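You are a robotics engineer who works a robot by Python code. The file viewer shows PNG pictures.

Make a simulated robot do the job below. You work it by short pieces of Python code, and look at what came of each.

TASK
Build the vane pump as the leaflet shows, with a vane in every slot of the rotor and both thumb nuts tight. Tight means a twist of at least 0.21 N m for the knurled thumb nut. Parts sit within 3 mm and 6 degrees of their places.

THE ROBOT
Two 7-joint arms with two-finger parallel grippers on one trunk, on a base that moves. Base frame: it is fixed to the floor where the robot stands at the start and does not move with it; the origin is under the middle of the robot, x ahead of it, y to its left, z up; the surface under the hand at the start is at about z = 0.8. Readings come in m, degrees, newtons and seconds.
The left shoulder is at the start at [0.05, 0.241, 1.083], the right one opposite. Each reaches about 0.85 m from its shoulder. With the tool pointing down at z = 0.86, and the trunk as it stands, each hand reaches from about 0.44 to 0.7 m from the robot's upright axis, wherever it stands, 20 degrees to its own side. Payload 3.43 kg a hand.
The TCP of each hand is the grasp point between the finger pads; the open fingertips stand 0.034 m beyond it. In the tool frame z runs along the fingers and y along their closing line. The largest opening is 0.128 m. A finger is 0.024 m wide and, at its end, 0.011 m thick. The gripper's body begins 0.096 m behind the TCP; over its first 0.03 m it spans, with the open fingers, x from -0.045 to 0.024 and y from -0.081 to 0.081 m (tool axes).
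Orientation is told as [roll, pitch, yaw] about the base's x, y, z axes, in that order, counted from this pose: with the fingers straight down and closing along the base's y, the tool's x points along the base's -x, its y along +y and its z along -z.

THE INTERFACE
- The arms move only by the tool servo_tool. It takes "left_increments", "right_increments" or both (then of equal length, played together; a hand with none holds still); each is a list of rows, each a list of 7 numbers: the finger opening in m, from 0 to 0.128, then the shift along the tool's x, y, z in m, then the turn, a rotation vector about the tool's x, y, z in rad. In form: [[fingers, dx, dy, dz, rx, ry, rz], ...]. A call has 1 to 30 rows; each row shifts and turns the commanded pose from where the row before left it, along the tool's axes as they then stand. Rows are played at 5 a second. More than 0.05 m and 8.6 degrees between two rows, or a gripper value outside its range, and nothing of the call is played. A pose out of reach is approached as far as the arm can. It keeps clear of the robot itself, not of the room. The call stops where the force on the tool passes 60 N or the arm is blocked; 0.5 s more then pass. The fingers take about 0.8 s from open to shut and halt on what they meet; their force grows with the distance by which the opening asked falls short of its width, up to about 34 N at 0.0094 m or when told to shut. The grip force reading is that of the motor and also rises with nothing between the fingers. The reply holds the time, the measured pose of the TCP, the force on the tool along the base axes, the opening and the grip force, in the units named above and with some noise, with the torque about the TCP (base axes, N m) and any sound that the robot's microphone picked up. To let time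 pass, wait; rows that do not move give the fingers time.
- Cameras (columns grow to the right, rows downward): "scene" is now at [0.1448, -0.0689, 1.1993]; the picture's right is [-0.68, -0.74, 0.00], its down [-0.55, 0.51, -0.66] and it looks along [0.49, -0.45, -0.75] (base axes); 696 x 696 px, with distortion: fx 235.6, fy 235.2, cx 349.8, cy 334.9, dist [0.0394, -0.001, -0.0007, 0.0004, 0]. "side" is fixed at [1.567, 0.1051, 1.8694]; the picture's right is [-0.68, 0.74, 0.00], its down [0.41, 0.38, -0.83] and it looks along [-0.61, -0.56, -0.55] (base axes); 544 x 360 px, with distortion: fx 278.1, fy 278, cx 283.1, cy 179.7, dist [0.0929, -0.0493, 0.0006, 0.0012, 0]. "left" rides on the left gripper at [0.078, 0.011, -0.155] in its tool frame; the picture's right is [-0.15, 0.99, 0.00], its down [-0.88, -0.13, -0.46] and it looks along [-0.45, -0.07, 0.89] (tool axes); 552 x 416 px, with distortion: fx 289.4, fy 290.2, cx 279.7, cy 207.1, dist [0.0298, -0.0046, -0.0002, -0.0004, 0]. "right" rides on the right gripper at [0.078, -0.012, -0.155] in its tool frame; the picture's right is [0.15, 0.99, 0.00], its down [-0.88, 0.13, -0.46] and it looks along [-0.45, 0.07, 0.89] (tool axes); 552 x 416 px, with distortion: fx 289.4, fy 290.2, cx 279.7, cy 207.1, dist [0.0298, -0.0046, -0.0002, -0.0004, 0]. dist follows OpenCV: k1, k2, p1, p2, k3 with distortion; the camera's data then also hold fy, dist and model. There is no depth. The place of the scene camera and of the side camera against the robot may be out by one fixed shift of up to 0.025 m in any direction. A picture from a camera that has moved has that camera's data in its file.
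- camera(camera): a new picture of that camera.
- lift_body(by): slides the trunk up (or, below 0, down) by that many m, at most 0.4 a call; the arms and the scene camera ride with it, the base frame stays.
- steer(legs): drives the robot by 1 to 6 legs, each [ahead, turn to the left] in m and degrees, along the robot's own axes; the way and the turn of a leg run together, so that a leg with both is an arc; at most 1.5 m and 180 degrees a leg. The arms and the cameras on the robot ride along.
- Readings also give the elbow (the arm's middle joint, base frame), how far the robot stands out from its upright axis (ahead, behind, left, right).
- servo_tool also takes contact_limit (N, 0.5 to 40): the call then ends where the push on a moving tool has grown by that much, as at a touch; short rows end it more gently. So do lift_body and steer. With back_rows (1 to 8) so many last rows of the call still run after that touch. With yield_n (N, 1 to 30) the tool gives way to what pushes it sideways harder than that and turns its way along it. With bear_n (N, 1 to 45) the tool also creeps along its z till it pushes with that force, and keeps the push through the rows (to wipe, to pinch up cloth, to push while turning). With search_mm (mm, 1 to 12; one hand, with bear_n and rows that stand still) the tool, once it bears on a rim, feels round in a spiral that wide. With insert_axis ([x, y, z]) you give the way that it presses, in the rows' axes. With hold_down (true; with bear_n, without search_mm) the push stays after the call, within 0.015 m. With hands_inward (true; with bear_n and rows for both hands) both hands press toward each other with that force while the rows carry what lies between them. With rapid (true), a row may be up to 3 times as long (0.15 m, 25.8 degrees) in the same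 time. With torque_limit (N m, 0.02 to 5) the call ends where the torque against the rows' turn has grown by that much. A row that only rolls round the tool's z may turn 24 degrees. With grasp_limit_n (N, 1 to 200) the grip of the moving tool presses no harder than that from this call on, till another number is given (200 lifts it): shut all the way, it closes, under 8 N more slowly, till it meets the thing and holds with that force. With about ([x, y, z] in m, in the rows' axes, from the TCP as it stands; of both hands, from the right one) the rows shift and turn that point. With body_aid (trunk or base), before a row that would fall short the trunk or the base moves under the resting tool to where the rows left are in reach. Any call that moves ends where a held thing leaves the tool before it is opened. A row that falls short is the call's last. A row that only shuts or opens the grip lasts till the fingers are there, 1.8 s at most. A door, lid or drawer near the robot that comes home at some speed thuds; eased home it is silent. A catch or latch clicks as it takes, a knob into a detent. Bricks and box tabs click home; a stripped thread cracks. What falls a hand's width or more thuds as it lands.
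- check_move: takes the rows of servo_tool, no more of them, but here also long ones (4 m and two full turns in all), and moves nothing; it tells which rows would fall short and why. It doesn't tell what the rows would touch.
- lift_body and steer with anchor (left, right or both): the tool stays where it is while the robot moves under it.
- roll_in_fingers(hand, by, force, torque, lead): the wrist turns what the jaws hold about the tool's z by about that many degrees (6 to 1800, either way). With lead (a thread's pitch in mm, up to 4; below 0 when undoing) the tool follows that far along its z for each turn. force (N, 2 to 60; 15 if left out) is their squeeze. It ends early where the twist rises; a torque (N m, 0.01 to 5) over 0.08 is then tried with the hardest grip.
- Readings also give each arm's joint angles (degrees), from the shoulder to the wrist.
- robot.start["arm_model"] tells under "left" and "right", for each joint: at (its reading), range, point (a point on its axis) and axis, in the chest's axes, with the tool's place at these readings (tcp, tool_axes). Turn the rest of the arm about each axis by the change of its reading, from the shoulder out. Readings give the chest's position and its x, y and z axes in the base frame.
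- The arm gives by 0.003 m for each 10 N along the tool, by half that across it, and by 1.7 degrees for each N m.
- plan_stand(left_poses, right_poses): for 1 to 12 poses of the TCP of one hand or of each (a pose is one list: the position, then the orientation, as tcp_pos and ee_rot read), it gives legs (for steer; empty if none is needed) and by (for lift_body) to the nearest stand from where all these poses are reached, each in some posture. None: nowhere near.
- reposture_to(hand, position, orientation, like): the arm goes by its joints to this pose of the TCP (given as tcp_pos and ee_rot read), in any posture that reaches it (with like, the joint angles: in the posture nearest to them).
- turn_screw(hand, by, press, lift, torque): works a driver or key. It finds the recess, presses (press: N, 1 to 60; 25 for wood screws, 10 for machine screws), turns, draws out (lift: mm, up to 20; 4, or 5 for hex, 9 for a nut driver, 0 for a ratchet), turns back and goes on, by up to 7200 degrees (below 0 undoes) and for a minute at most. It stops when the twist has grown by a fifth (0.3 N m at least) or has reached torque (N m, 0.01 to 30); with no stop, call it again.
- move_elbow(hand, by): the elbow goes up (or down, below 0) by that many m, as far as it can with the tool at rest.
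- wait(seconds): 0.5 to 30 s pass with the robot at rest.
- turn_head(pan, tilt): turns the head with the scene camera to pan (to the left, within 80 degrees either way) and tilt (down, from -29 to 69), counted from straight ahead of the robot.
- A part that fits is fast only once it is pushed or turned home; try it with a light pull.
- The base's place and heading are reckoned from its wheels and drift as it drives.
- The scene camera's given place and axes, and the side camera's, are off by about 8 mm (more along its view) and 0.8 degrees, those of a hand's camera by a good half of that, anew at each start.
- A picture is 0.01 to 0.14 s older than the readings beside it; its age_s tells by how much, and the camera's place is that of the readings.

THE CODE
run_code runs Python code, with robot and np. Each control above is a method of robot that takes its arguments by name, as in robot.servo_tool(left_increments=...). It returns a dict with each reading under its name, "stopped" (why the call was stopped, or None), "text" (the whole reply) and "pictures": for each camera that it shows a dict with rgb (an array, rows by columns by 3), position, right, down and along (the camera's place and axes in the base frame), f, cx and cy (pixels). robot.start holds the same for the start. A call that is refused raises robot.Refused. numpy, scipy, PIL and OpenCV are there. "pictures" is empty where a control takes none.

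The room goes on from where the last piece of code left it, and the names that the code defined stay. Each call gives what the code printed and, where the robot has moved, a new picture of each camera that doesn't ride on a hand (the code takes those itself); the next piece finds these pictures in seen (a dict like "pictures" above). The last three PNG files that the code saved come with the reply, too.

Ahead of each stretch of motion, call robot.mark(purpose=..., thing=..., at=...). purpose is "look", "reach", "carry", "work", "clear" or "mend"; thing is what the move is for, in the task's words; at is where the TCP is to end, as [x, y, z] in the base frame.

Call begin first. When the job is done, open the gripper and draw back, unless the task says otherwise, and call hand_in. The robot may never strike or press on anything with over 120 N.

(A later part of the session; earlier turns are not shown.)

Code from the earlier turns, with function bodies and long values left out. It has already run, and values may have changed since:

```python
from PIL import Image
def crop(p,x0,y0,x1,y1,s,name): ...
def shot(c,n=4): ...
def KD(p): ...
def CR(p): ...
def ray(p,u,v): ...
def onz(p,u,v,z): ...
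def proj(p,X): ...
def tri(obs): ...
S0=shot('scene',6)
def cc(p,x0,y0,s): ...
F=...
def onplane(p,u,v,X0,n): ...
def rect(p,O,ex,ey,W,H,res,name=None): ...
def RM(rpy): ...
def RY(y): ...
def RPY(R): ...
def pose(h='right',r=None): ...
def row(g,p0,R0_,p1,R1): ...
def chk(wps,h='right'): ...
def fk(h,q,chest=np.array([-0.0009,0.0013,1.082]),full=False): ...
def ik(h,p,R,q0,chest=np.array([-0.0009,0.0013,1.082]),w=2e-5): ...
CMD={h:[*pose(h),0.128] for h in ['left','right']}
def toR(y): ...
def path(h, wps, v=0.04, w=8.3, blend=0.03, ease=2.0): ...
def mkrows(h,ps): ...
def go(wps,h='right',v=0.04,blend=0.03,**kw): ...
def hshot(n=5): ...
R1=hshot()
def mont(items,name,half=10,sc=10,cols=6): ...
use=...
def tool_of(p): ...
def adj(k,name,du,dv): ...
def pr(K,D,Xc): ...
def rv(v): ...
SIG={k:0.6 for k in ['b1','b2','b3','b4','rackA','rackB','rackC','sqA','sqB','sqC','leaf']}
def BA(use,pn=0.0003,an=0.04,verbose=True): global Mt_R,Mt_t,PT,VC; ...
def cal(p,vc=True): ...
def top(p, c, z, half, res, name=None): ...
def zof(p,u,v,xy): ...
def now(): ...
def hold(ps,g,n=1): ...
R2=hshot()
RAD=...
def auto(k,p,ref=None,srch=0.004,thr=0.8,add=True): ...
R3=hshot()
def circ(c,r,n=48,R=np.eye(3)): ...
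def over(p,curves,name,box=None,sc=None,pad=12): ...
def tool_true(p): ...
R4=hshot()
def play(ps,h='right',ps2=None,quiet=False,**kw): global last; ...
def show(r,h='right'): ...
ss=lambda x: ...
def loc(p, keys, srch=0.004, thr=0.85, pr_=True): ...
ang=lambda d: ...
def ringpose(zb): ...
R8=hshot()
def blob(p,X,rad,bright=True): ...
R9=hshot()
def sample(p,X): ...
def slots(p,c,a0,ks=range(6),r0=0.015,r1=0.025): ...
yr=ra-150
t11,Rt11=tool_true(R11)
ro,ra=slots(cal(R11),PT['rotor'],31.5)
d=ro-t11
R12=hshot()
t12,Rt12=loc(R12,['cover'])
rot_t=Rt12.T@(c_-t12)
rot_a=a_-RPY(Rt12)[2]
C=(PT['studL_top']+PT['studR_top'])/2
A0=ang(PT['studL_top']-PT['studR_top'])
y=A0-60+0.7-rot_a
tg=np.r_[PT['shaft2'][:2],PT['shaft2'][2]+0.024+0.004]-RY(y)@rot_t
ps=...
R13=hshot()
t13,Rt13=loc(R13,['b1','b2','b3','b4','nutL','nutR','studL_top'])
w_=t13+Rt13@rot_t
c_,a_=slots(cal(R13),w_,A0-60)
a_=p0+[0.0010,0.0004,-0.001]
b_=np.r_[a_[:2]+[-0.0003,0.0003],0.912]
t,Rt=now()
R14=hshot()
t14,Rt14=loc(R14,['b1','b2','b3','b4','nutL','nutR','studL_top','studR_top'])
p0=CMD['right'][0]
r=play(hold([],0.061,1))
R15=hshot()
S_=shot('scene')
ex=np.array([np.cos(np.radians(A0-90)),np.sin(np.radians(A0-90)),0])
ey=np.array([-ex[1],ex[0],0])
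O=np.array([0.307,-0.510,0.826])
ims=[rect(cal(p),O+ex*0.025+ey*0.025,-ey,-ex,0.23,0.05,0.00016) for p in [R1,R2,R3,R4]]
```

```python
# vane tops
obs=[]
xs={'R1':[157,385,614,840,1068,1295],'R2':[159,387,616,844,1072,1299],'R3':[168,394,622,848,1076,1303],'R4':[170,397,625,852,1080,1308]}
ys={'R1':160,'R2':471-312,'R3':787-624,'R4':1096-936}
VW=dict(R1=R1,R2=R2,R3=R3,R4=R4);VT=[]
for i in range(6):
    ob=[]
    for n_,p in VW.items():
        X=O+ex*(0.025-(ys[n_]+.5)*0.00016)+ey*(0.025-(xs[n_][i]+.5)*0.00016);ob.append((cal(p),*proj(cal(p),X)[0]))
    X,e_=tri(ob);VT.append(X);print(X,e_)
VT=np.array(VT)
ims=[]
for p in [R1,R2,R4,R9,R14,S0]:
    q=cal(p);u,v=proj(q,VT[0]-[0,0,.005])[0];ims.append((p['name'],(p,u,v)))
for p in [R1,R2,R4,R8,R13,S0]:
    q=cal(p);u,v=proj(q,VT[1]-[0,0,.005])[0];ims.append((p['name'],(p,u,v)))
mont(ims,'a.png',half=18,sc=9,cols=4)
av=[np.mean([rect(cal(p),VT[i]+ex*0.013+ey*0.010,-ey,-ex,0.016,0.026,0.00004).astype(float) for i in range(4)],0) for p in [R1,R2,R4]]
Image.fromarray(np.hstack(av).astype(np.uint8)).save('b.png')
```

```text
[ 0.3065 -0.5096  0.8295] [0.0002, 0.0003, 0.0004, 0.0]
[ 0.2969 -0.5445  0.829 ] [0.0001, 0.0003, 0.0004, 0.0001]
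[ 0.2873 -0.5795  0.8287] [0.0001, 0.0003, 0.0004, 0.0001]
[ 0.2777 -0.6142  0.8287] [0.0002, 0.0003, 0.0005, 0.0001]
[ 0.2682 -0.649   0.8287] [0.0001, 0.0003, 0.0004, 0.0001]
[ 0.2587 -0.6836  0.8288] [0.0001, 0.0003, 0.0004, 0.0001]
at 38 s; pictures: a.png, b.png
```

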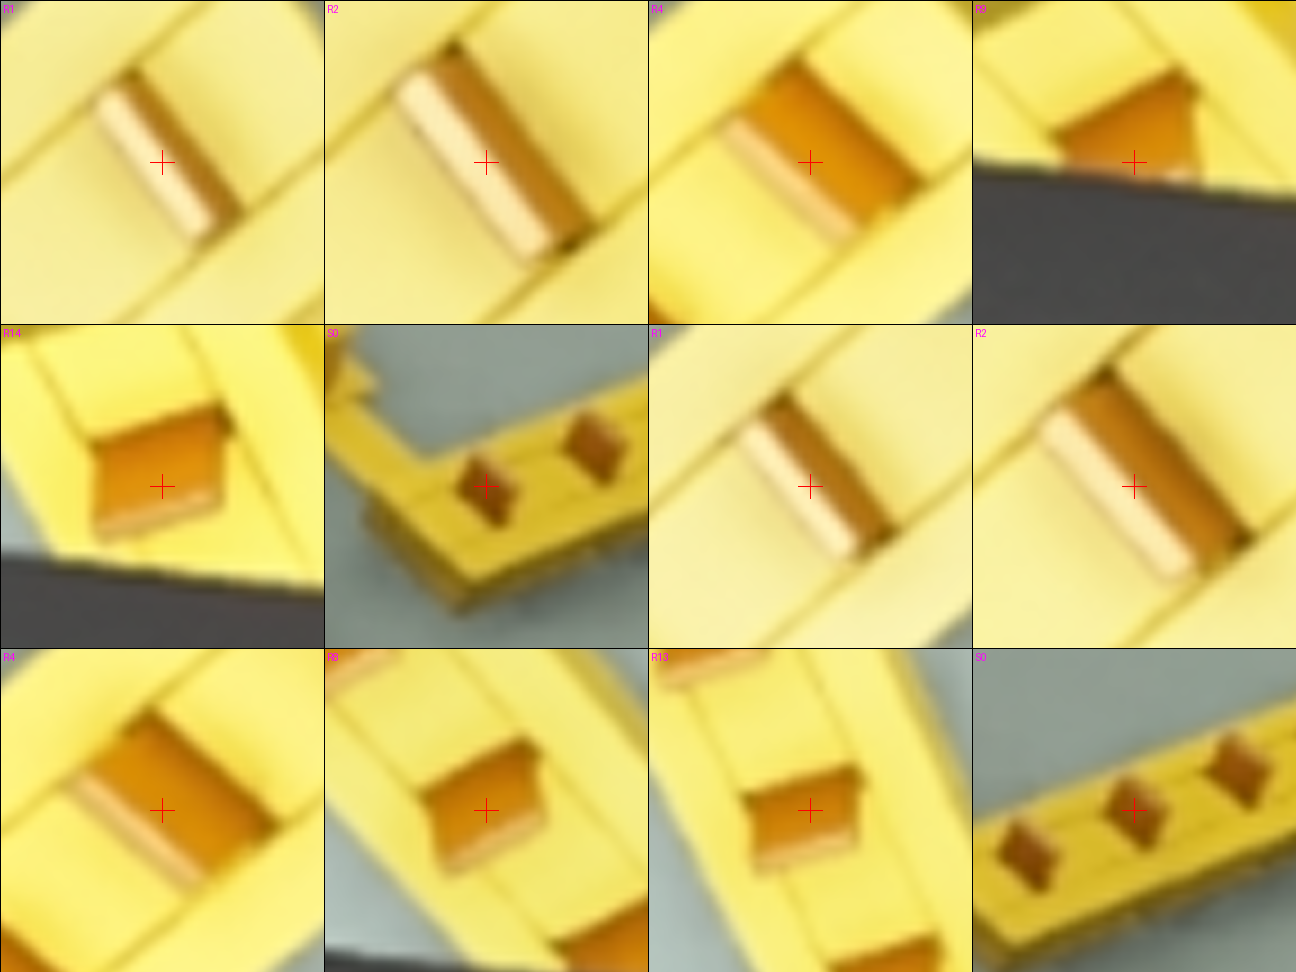

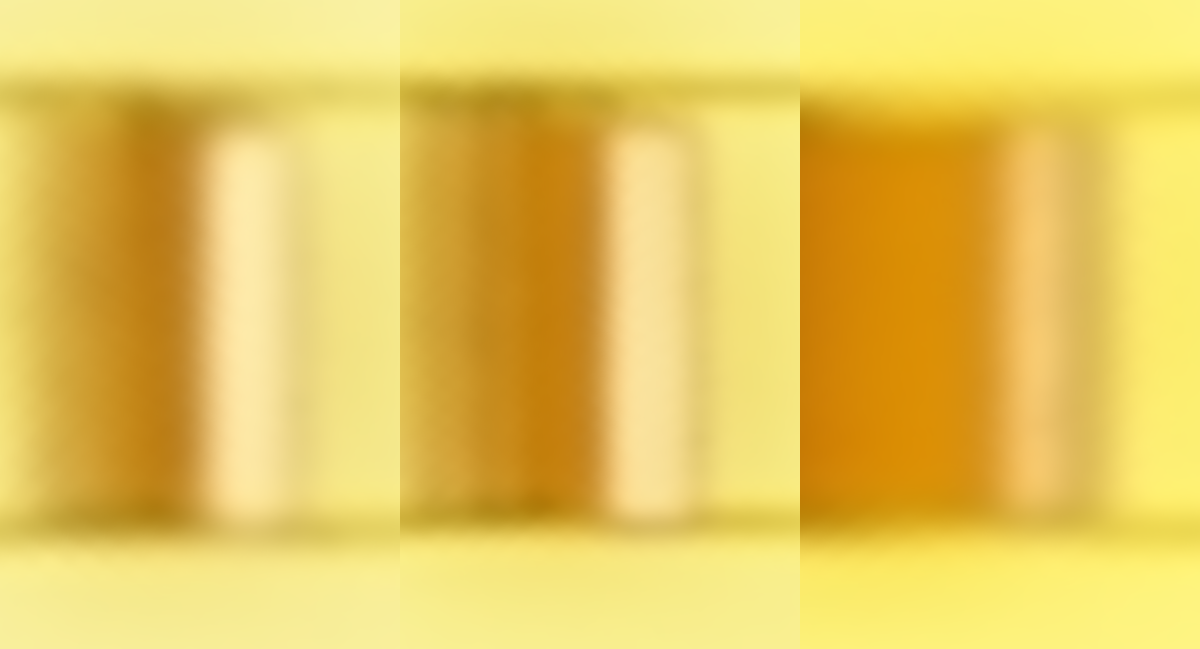

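```python
YV=A0-270;p0=CMD['right'][0];v=VT[0]
ps=path('right',[((p0[0],p0[1],0.945),y,0.061,0.02),((p0[0],p0[1],0.98),y-8,0.055,0.03),((v[0]+0.02,v[1]+0.022,0.965),YV+12,0.02),((v[0],v[1],0.873),YV,0.018,0.03)],blend=0.02)
tx=robot.check_move(right_increments=mkrows('right',ps))['text'];print(len(ps),tx)
assert tx.startswith('every')
robot.mark(purpose='reach',thing='vane',at=[float(v[0]),float(v[1]),0.854])
r=play(ps);now()
R16=hshot(8);R16['name']='R16'
crop(R16,0,0,552,416,2.5,'a.png')
rect(cal(R16),v+ex*0.025+ey*0.025,-ey,-ex,0.115,0.05,0.00008,'b.png');
```

```text
13 every row is in reach
t 40.7 stop None | pos [0.3046, -0.5114, 0.8705] rot [0.3, 0.2, 164.8] F [-0.1, -0.1, -0.4] T [-0.01, -0.01, -0.01] gap 0.0201 grip 0.1 q [-35.1, 73.9, 50.0, 112.9, -97.5, 107.6, 25.9] cz 1.0845
  tool [ 0.3035 -0.5105  0.8703] [  0.41   0.24 164.75] minus cmd mm [-2.93 -0.88 -2.74] deg [-0.46 -0.13  0.09]
at 41 s; pictures: scene, side, a.png, b.png
```

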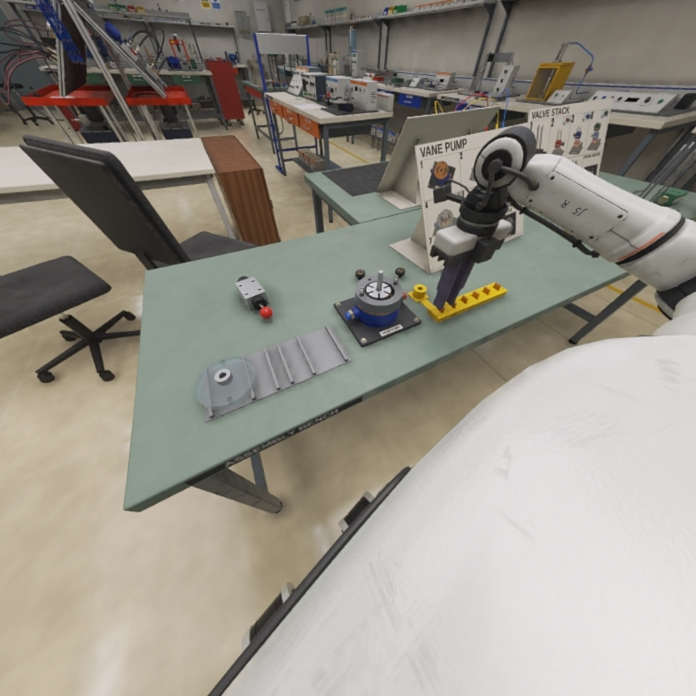

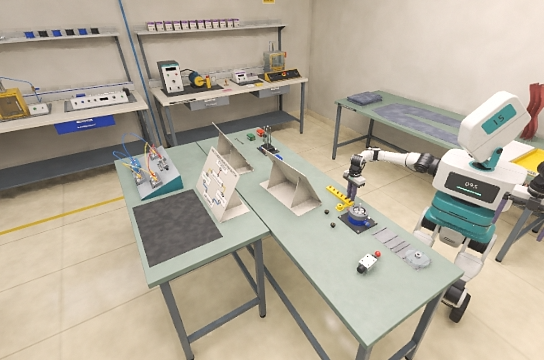

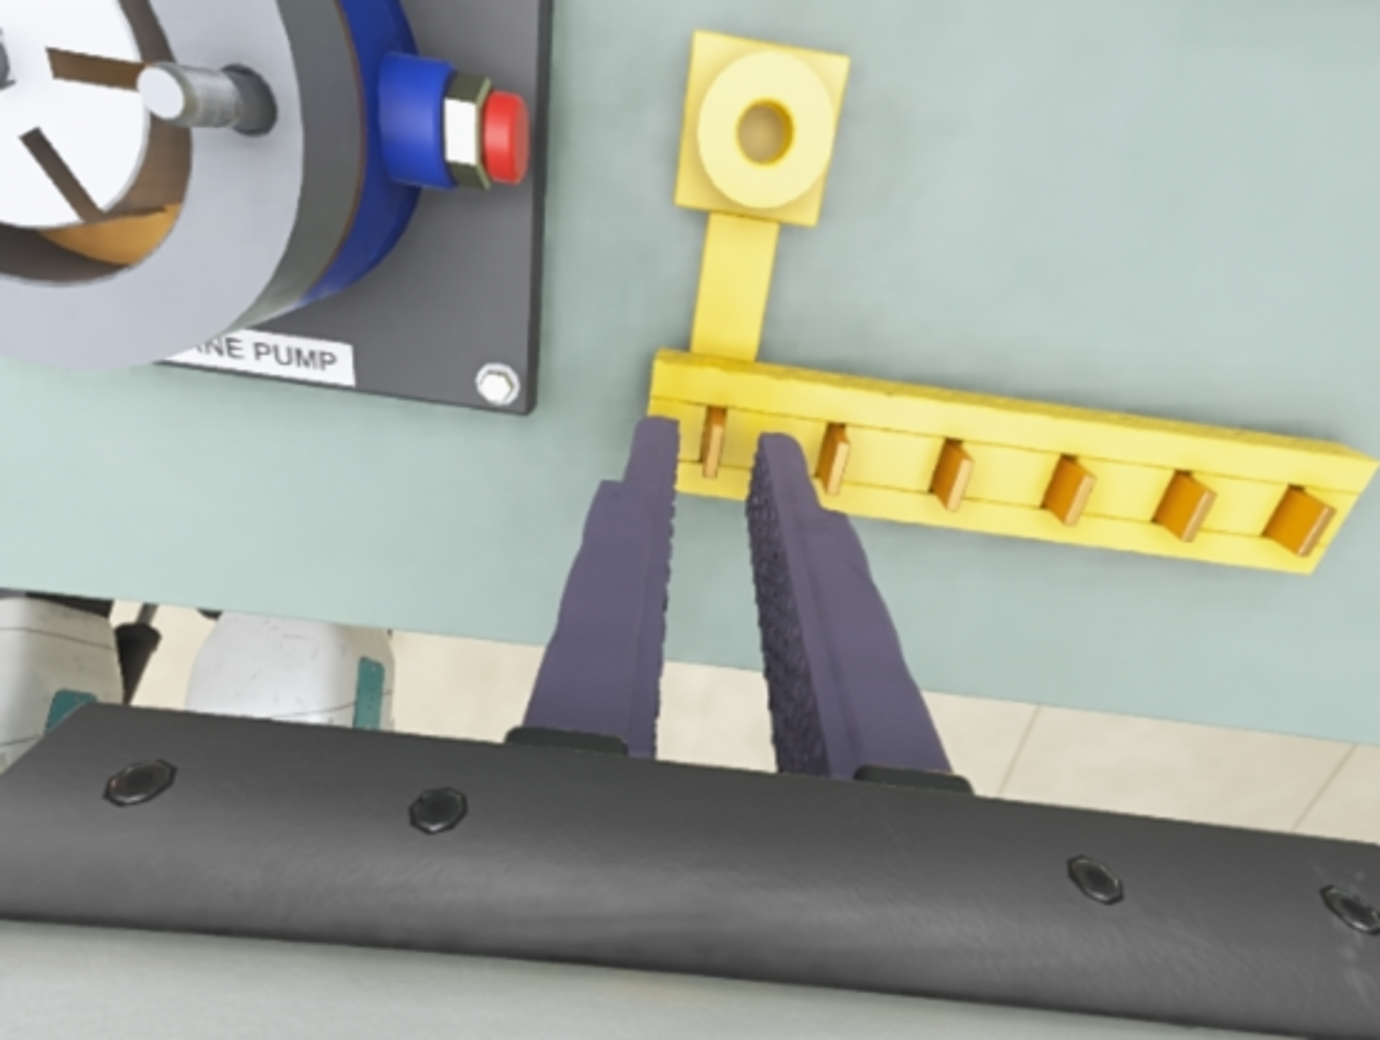

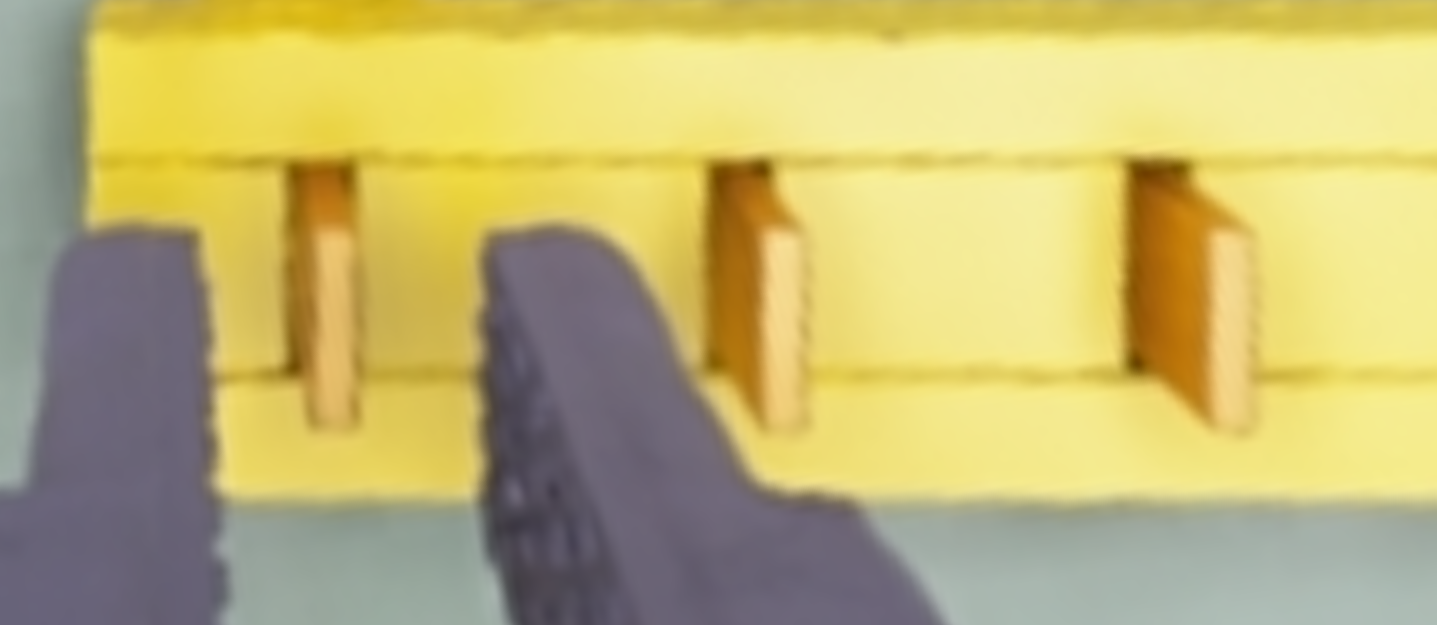

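```python
q=cal(R16)
for i in range(6):
    k='vane%d'%i;F[k]=[];SIG[k]=0.35;RAD[k]=0.010
    for n_,p in VW.items():
        X=O+ex*(0.025-(ys[n_]+.5)*0.00016)+ey*(0.025-(xs[n_][i]+.5)*0.00016);F[k].append((p,*proj(cal(p),X)[0]))
    use.append(k)
for i,(a,b) in enumerate([(335,329),(785,330),(1232,332)]):
    X=v+ex*(0.025-(b+.5)*0.00008)+ey*(0.025-(a+.5)*0.00008);F['vane%d'%i].append((R16,*proj(q,X)[0]))
print([a for a in [auto(k,R16,srch=0.005,thr=0.7) for k in ['b2','studR_top','sqB']] if a])
r16=cc(R16,0,0,2.5)
F['holder']=[r16(765,132),cc(R3,0,0,2.5)(481,551)];RAD['holder']=0.009;SIG['holder']=0.35;use.append('holder')
use.remove('leaf');use.remove('sqC')
BA(use,pn=0.0009,an=0.05)
t16,Rt16=tool_true(R16);print(t16,RPY(Rt16),CMD['right'][0])
VT=np.array([PT['vane%d'%i] for i in range(6)]);print(np.linalg.norm(np.diff(VT,axis=0),axis=1))
def box(c,e,n,a,b): return [c+e*a*i+n*b*j for i,j in [(1,1),(1,-1),(-1,-1),(-1,1),(1,1)]]
over(cal(R16),[box(c,ex,ey,.0081,.00175) for c in VT],'a.png',sc=5)
ZR=0.8782
for z in [0.877,0.878,0.879]:
    print(slots(cal(R15),np.r_[0.4097,-0.3988,z],15.3,ks=[0,1,2,3,5],r1=0.023))
```

```text
[('b2', 0.94, array([-1.52, -1.69])), ('studR_top', 0.81, array([-1.98, -2.41])), ('sqB', 0.97, array([-1.66, -1.05]))]
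cost 40.68434335532822 235 mount [-0.81 -1.84  5.13  2.26 -4.16  5.11 -0.36  0.07  1.17 -0.1   0.  ] sd [0.46 0.33 1.13 1.22 1.21 1.96]
S0 [-0.21 -4.35  5.84  5.04  8.33  6.34]
L0 [ 1.72  5.5   2.77  2.67  6.   -3.95]
R0 [ 0.54 -0.21 -0.64  0.07 -0.09 -0.15]
R1 [-0.09 -0.92  0.08  0.12 -0.13 -0.29]
R2 [-1.5   0.02  0.64  0.35  0.02 -1.09]
R3 [ 0.   -0.58  0.09 -0.49 -0.03  1.5 ]
R4 [-0.15 -0.84 -0.62 -0.28  0.25 -0.08]
R9 [ 0.5   0.79 -0.56 -0.36 -0.18 -0.19]
R15 [-0.31 -0.67 -0.28  0.02  0.22  0.32]
R16 [ 1.52  1.25  0.76  0.   -0.19  0.39]
R5 [ 0.2  -0.11  0.09  0.05 -0.06 -0.09]
R8 [-0.23  0.44 -0.04  0.28 -0.01 -0.25]
R6 [-0.49 -0.91  0.03 -0.04  0.05  0.12]
R7 [ 0.14  1.2   0.24  0.03 -0.01  0.01]
R11 [-0.11  0.74  0.13  0.04  0.    0.02]
bore [ 0.4089 -0.3984  0.8547] [0.34 0.38 1.28]
studR_top [ 0.3973 -0.44    0.8998] [0.32 0.38 1.21]
studL_top [ 0.4202 -0.3568  0.8997] [0.32 0.38 1.23]
pin_top [ 0.4484 -0.4092  0.8659] [0.39 0.4  1.28]
nutL [ 0.541  -0.4726  0.8218] [0.54 0.54 1.35]
nutR [ 0.4724 -0.5623  0.8218] [0.53 1.15 1.68]
shafttop [ 0.3826 -0.5308  0.9051] [0.52 0.65 1.6 ]
b1 [ 0.365  -0.3141  0.8126] [0.4  0.45 1.47]
b2 [ 0.3279 -0.4484  0.813 ] [0.42 0.45 1.44]
b3 [ 0.4905 -0.3483  0.8127] [0.45 0.45 1.42]
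b4 [ 0.4534 -0.4834  0.8118] [0.52 0.57 1.58]
ringh1 [ 0.3713 -0.2225  0.8364] [0.45 0.55 1.41]
ringh2 [ 0.4542 -0.2453  0.8365] [0.46 0.51 1.33]
ringpin [ 0.4239 -0.1945  0.8364] [0.62 0.62 1.78]
rotor [ 0.4374 -0.1447  0.8361] [0.57 0.65 1.44]
cover [ 0.4621 -0.0553  0.8378] [0.74 0.89 1.59]
rackA [ 0.292  -0.486   0.8134] [0.58 0.59 2.07]
rackB [ 0.3303 -0.4958  0.8162] [0.53 0.74 4.5 ]
rackC [ 0.2721 -0.7078  0.8157] [0.92 1.96 2.4 ]
sqA [ 0.4068 -0.5174  0.804 ] [0.74 0.81 2.5 ]
sqB [ 0.3598 -0.5448  0.8044] [0.51 0.71 1.79]
shaft2 [ 0.4094 -0.3989  0.9244] [0.36 0.45 1.32]
vane0 [ 0.3061 -0.5098  0.8296] [0.49 0.53 1.41]
vane1 [ 0.2965 -0.5446  0.8294] [0.56 0.63 1.46]
vane2 [ 0.287  -0.5793  0.8296] [0.63 0.75 1.5 ]
vane3 [ 0.2774 -0.6144  0.8288] [0.72 1.07 1.71]
vane4 [ 0.2678 -0.6492  0.8289] [0.81 1.3  1.79]
vane5 [ 0.2583 -0.6836  0.8291] [0.91 1.57 1.88]
holder [ 0.3833 -0.5309  0.8261] [0.46 0.6  1.7 ]
[('studR_top', 'L0', array([-0.53,  0.31])), ('studL_top', 'S0', array([-0.33, -0.68])), ('sqA', 'R0', array([-0.4 , -0.52])), ('b', 1, array([0.18, 0.67]))]
[ 0.3051 -0.5093  0.871 ] [  0.4061   0.2518 164.7748] [ 0.3065 -0.5096  0.873 ]
[0.0361 0.036  0.0364 0.0361 0.0357]
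a.png [269, 157, 546, 234] 5
off [-0.27  0.    0.2   0.18 -0.25] res [ 0.03 -0.02 -0.    0.01 -0.02] w [np.float64(3.95), np.float64(4.1), np.float64(4.0), np.float64(3.95), np.float64(4.0)]
(array([ 0.4096, -0.399 ,  0.877 ]), np.float64(15.19948108857354))
off [ 0.   -0.12 -0.23 -0.1   0.15] res [ 0.02 -0.03  0.01  0.   -0.01] w [np.float64(3.9), np.float64(4.05), np.float64(3.95), np.float64(3.9), np.float64(4.0)]
(array([ 0.4098, -0.3987,  0.878 ]), np.float64(15.186916224645232))
off [ 0.3  -0.28 -0.62 -0.37  0.58] res [ 0.01 -0.01  0.    0.   -0.01] w [np.float64(3.9), np.float64(4.05), np.float64(3.95), np.float64(3.85), np.float64(3.95)]
(array([ 0.4101, -0.3983,  0.879 ]), np.float64(15.212045952501848))
at 41 s; pictures: a.png
```

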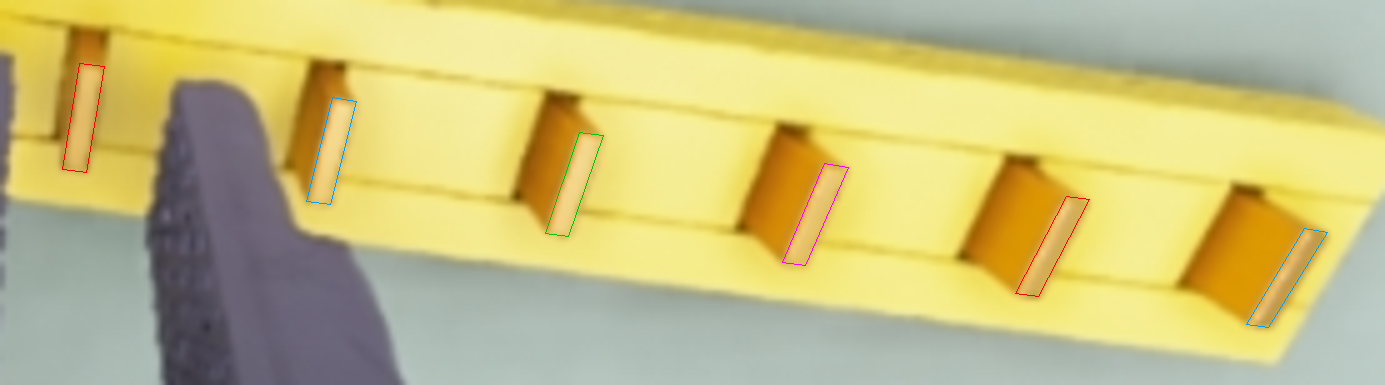

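```python
vl=VT[:3].mean(0)+(np.arange(6)[:,None]-1)*(-ey)*0.03605;vl[:,2]=0.8295;print((vl-VT)*1e3)
for i in range(6):
    k='vane%d'%i;PT[k]=vl[i];F[k]=[(R16,*proj(cal(R16),vl[i])[0])];SIG[k]=0.25
GZ=0.025
p0=CMD['right'][0];d=vl[0]+[0,0,GZ]-t16
ps=path('right',[(p0+d,YV,0.014)],v=0.012)
r=play(hold(ps,0.0,1));now()
R17=hshot(8);R17['name']='R17'
t17,Rt17=loc(R17,['b2','holder','sqB','studR_top']+['vane%d'%i for i in range(1,6)])
vt=Rt17.T@(vl[0]-t17);print(t17,RPY(Rt17),vt)
def vanecurves(t,Rt,vt,h=0.0238):
    c=t+Rt@vt;return [box(c,Rt[:,0],Rt[:,1],.0081,.00175),box(c+Rt[:,2]*h,Rt[:,0],Rt[:,1],.0081,.00175)]
over(cal(R17),vanecurves(t17,Rt17,vt),'a.png',sc=16)
crop(R17,0,0,552,416,2,'b.png')
```

```text
[[-0.0469  0.0097 -0.1303]
 [ 0.0217  0.0444  0.1377]
 [ 0.0252 -0.054  -0.0544]
 [ 0.1108  0.3049  0.651 ]
 [ 0.1293  0.3146  0.5996]
 [ 0.0548  0.0149  0.3755]]
t 42.4 stop None | pos [0.306, -0.51, 0.8555] rot [0.5, 0.1, 164.8] F [-0.4, 0.0, 0.8] T [0.01, 0.03, 0.04] gap 0.0029 grip 33.8 q [-35.8, 73.4, 47.9, 112.7, -98.8, 105.2, 25.6] cz 1.0845
  tool [ 0.3052 -0.511   0.855 ] [  0.57   0.12 164.63] minus cmd mm [-2.26 -0.83 -1.52] deg [-0.58  0.03 -0.03]
loc R17 [ 1.3   1.58  0.5   0.39 -0.29  0.62] [('b2', 0.26), ('holder', 0.1), ('sqB', 0.43), ('studR_top', 0.12), ('vane1', 0.25), ('vane2', 0.21), ('vane3', 0.22), ('vane4', 0.44)]
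[ 0.3065 -0.5094  0.8555] [  0.5467   0.1314 164.6686] [-0.0004  0.0002  0.026 ]
a.png [269, 155, 302, 214] 16
at 42 s; pictures: scene, side, a.png, b.png
```

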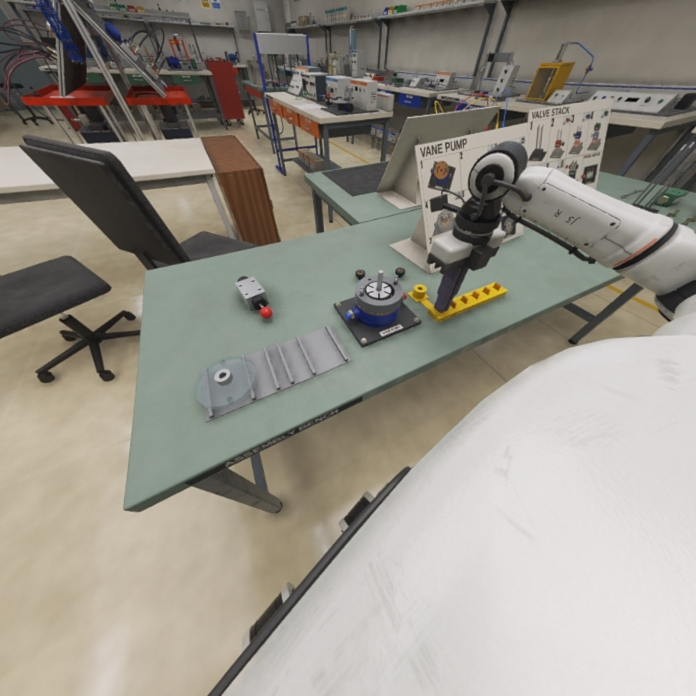

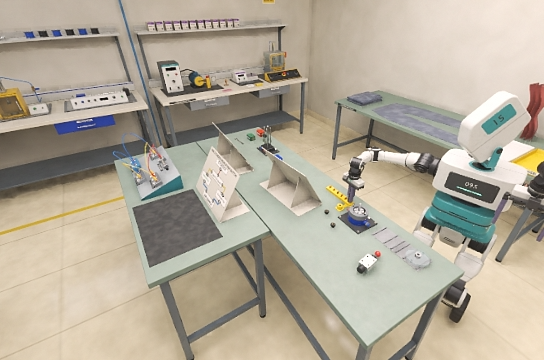

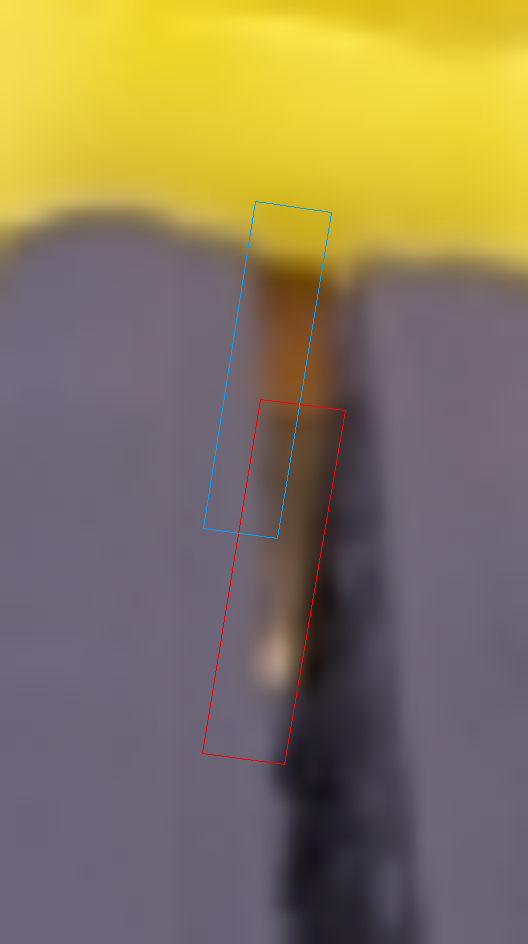

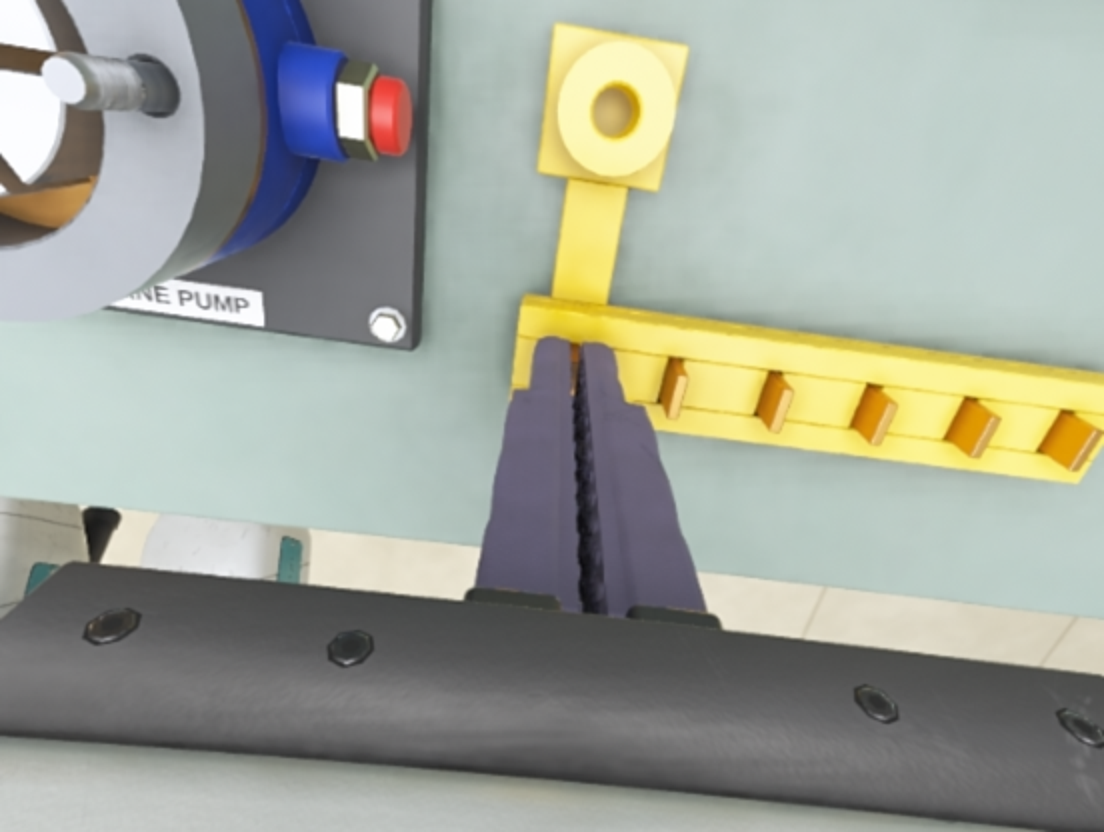

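```python
RC=np.array([0.4098,-0.3987,0.8782]);RA=15.2;VH=0.0238
SL={0:(-180,0.02145),5:(-540,0.0216),1:(-180,0.0220),4:(-360,0.0220),2:(-360,0.0220),3:(-360,0.0220)}
def slotpose(k):
    a=RA+60*k;e=np.array([np.cos(np.radians(a)),np.sin(np.radians(a)),0]);return RC+e*SL[k][1],a+SL[k][0],e
def sync(t,Rt): CMD['right'][0]=np.array(t);CMD['right'][1]=np.array(Rt)
def carry_vane(k,t,Rt,vb,zt=0.985):
    c,y,e=slotpose(k);tg=c+[0,0,0.004]-RY(y)@vb;sync(t,Rt)
    ps=path('right',[(t+[0,0,0.022],Rt,0,0.014),((t[0]+0.012,t[1]+0.015,zt-0.012),YV+(y-YV)*0.35,0,0.035),((tg[0],tg[1],zt+0.004),y,0,0.035),(tg,y,0,0.018)],blend=0.02)
    tx=robot.check_move(right_increments=mkrows('right',ps))['text'];print(len(ps),tx);assert tx.startswith('every')
    robot.mark(purpose='carry',thing='vane',at=[float(tg[0]),float(tg[1]),float(tg[2]-0.017)])
    r=play(ps);now();return y
vb=np.array([vt[0],0,vt[2]+VH])
y=carry_vane(0,t17,Rt17,vb)
R18=hshot(8);R18['name']='R18'
LM=['b1','b2','b3','b4','nutL','nutR','studL_top','studR_top','holder']
t,Rt=loc(R18,LM,thr=0.8);print(t,RPY(Rt),Rt.T@(slotpose(0)[0]-(t+Rt@vb))*1e3)
def rotcurves():
    o=[circ(RC,.0265)]
    for k in range(6):
        a=np.radians(RA+60*k);e=np.array([np.cos(a),np.sin(a),0]);o.append(box(RC+e*.0196,e,np.array([-e[1],e[0],0]),.0069,.0021))
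    return o
over(cal(R18),vanecurves(t,Rt,vb-[0,0,VH])+rotcurves(),'a.png',sc=11)
crop(R18,0,0,552,416,2,'b.png')
```

```text
14 every row is in reach
t 45.6 stop None | pos [0.4314, -0.3949, 0.9308] rot [-0.6, 0.1, -164.8] F [0.0, 0.5, 0.7] T [0.0, -0.02, -0.02] gap 0.0029 grip 33.5 q [-45.6, 113.3, 49.5, 100.6, -73.3, 88.4, 12.3] cz 1.0845
  tool [ 0.4293 -0.396   0.9324] [  -0.43   -0.08 -164.7 ] minus cmd mm [-1.57 -3.02  0.46] deg [0.39 0.19 0.1 ]
loc R18 [ 1.23  1.44 -0.51 -0.02 -0.09 -0.21] [('b1', 0.06), ('b3', 0.13), ('b4', 0.1), ('nutL', 0.13), ('nutR', 0.08), ('studL_top', 0.2), ('holder', 0.29)]
[ 0.4305 -0.3946  0.9319] [  -0.4261   -0.076  -164.7132] [ 0.8106 -1.0395  3.952 ]
a.png [233, 155, 325, 241] 11
at 46 s; pictures: scene, side, a.png, b.png
```

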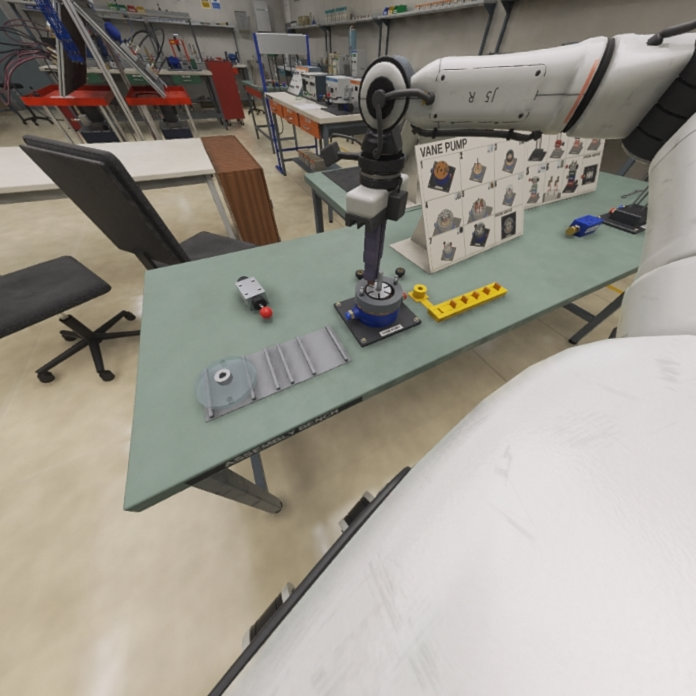

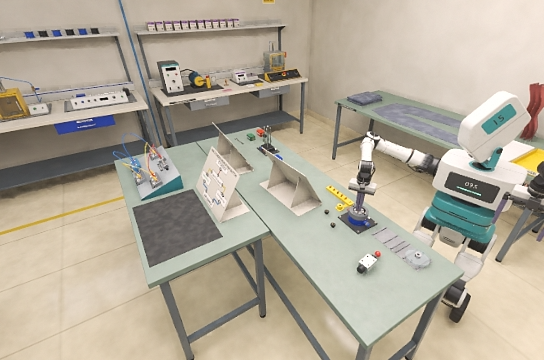

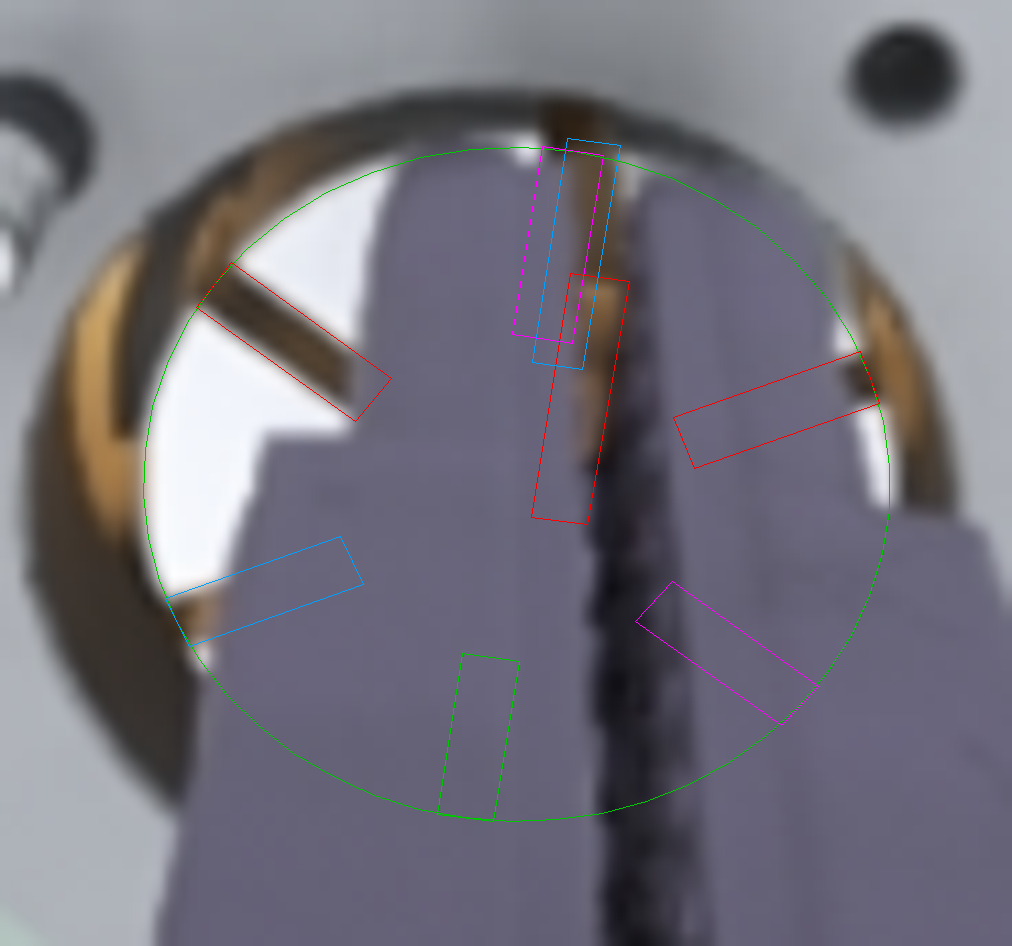

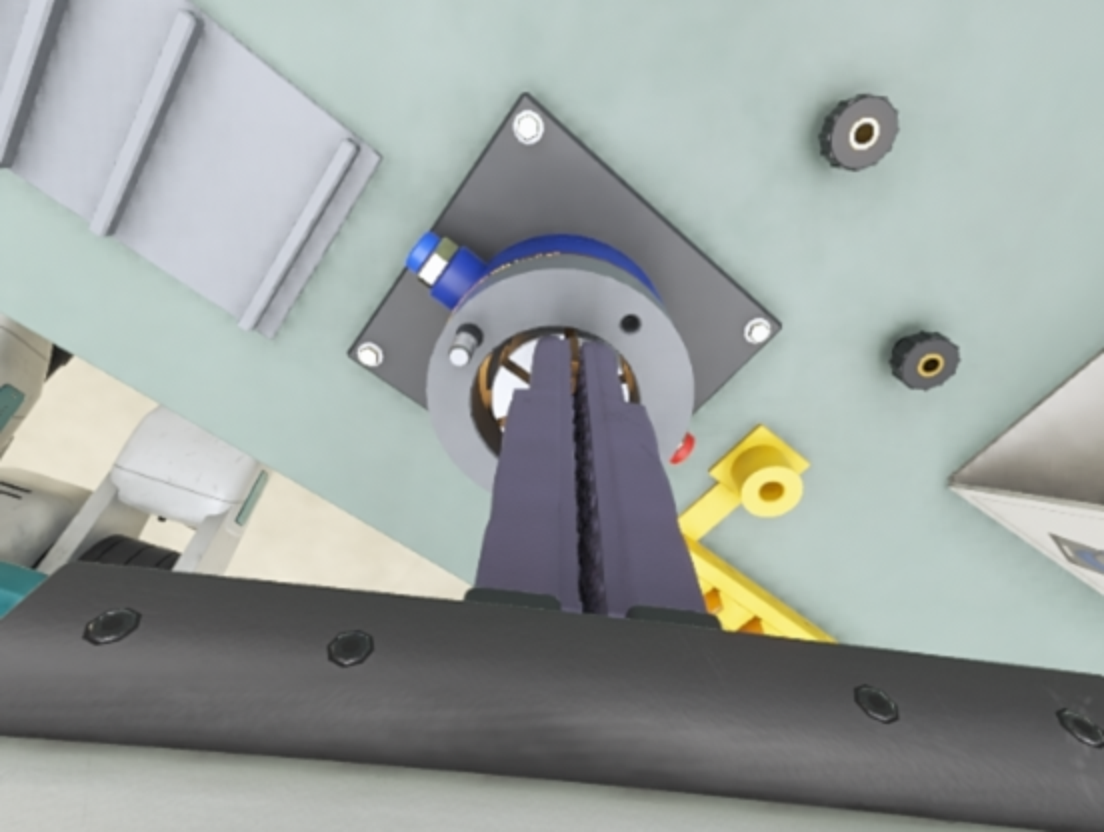

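```python
def step(d,g=0.0,n=1,**kw):
    p0,Rc,_=CMD['right'];return play([(p0+np.array(d)*(i+1)/n,Rc,g) for i in range(n)],**kw)
vb=vb+[-0.00015,0,0]
def verr(k,t,Rt): return slotpose(k)[0]-(t+Rt@vb)
e_=verr(0,t,Rt);print(e_*1e3)
r=step([e_[0],e_[1],-0.002],n=2)
R19=hshot(8);R19['name']='R19'
t,Rt=loc(R19,LM,thr=0.8);print(t,RPY(Rt),Rt.T@verr(0,t,Rt)*1e3)
over(cal(R19),vanecurves(t,Rt,vb-[0,0,VH])+rotcurves(),'a.png',sc=11)
```

```text
[ 0.6398  1.2829 -3.9455]
t 46.4 stop None | pos [0.4313, -0.3925, 0.9299] rot [-0.6, 0.1, -164.8] F [0.0, 0.2, 0.1] T [-0.01, -0.02, 0.0] gap 0.0029 grip 34.1 q [-47.0, 113.2, 51.4, 100.5, -73.8, 89.0, 12.7] cz 1.0837
loc R19 [-0.    1.38 -1.46  0.09  0.17 -0.07] [('b1', 0.21), ('b3', 0.22), ('b4', 0.07), ('nutL', 0.1), ('nutR', 0.08), ('studL_top', 0.17), ('holder', 0.17)]
[ 0.4316 -0.3935  0.9307] [  -0.3794   -0.0131 -164.75  ] [-0.429  -0.3117  2.7041]
a.png [234, 155, 326, 243] 11
at 46 s; pictures: scene, side, a.png
```

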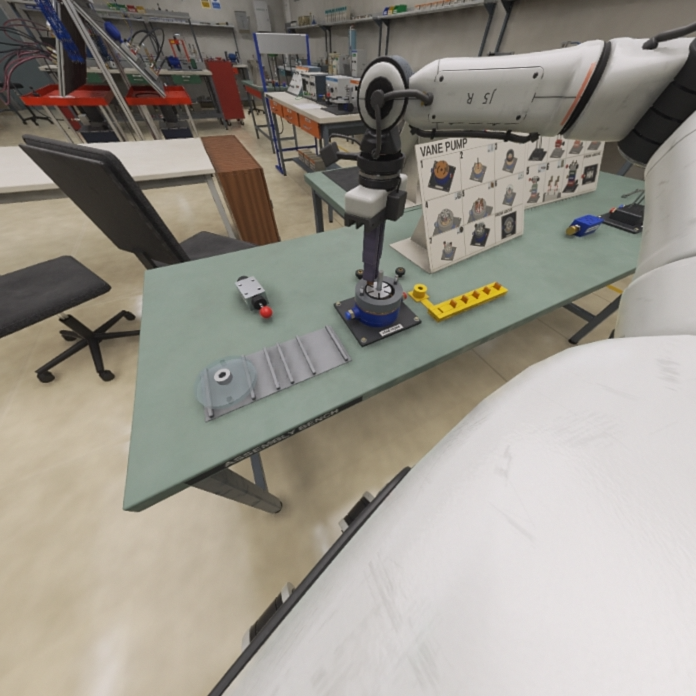

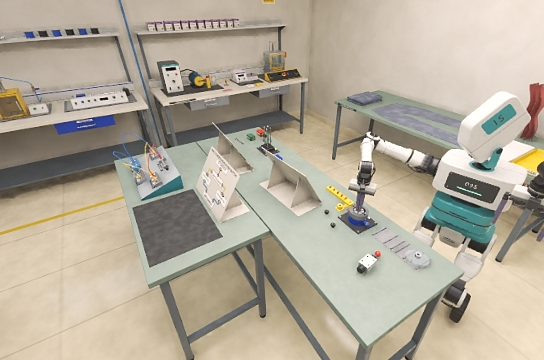

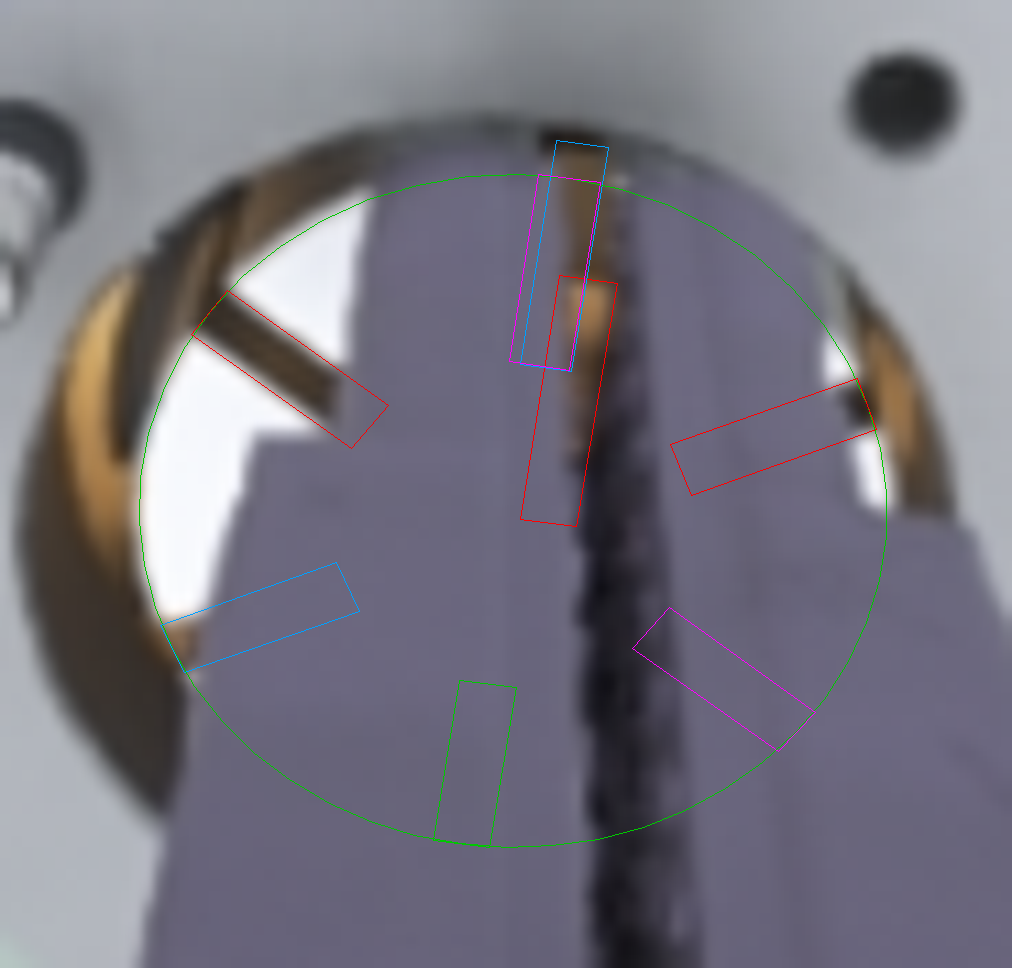

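```python
def insert(dt,Rt,depth):
    p0,Rc,_=CMD['right'];a=p0+Rt@np.array([dt[0],dt[1],0]);zs=[0.001,0.003,0.005]
    while zs[-1]<depth-1e-6: zs.append(min(depth,zs[-1]+0.0035))
    return play([(a+Rt[:,2]*z,Rc,0.0) for z in zs],contact_limit=3)
r=insert([-0.15e-3,-0.1e-3],Rt,0.0027+0.0138)
R20=hshot(8);R20['name']='R20'
t,Rt=loc(R20,LM,thr=0.8);print(t,RPY(Rt),Rt.T@verr(0,t,Rt)*1e3)
over(cal(R20),vanecurves(t,Rt,vb-[0,0,VH])+rotcurves(),'a.png',sc=9)
```

```text
t 48.1 stop None | pos [0.4315, -0.3943, 0.9164] rot [-0.5, -0.2, -164.7] F [-1.7, -0.6, 0.6] T [-0.03, 0.05, 0.02] gap 0.0029 grip 34.5 q [-48.3, 113.0, 50.2, 101.2, -74.7, 86.7, 13.0] cz 1.0838
loc R20 [ 0.48  0.75 -0.04 -0.24  0.09  0.1 ] [('b1', 0.26), ('b3', 0.27), ('b4', 0.16), ('nutL', 0.1), ('nutR', 0.11), ('studL_top', 0.22), ('holder', 0.24)]
[ 0.4314 -0.3931  0.9151] [  -0.4151   -0.123  -164.8059] [ -0.1835  -0.013  -12.8364]
a.png [232, 155, 328, 254] 9
at 48 s; pictures: scene, side, a.png
```

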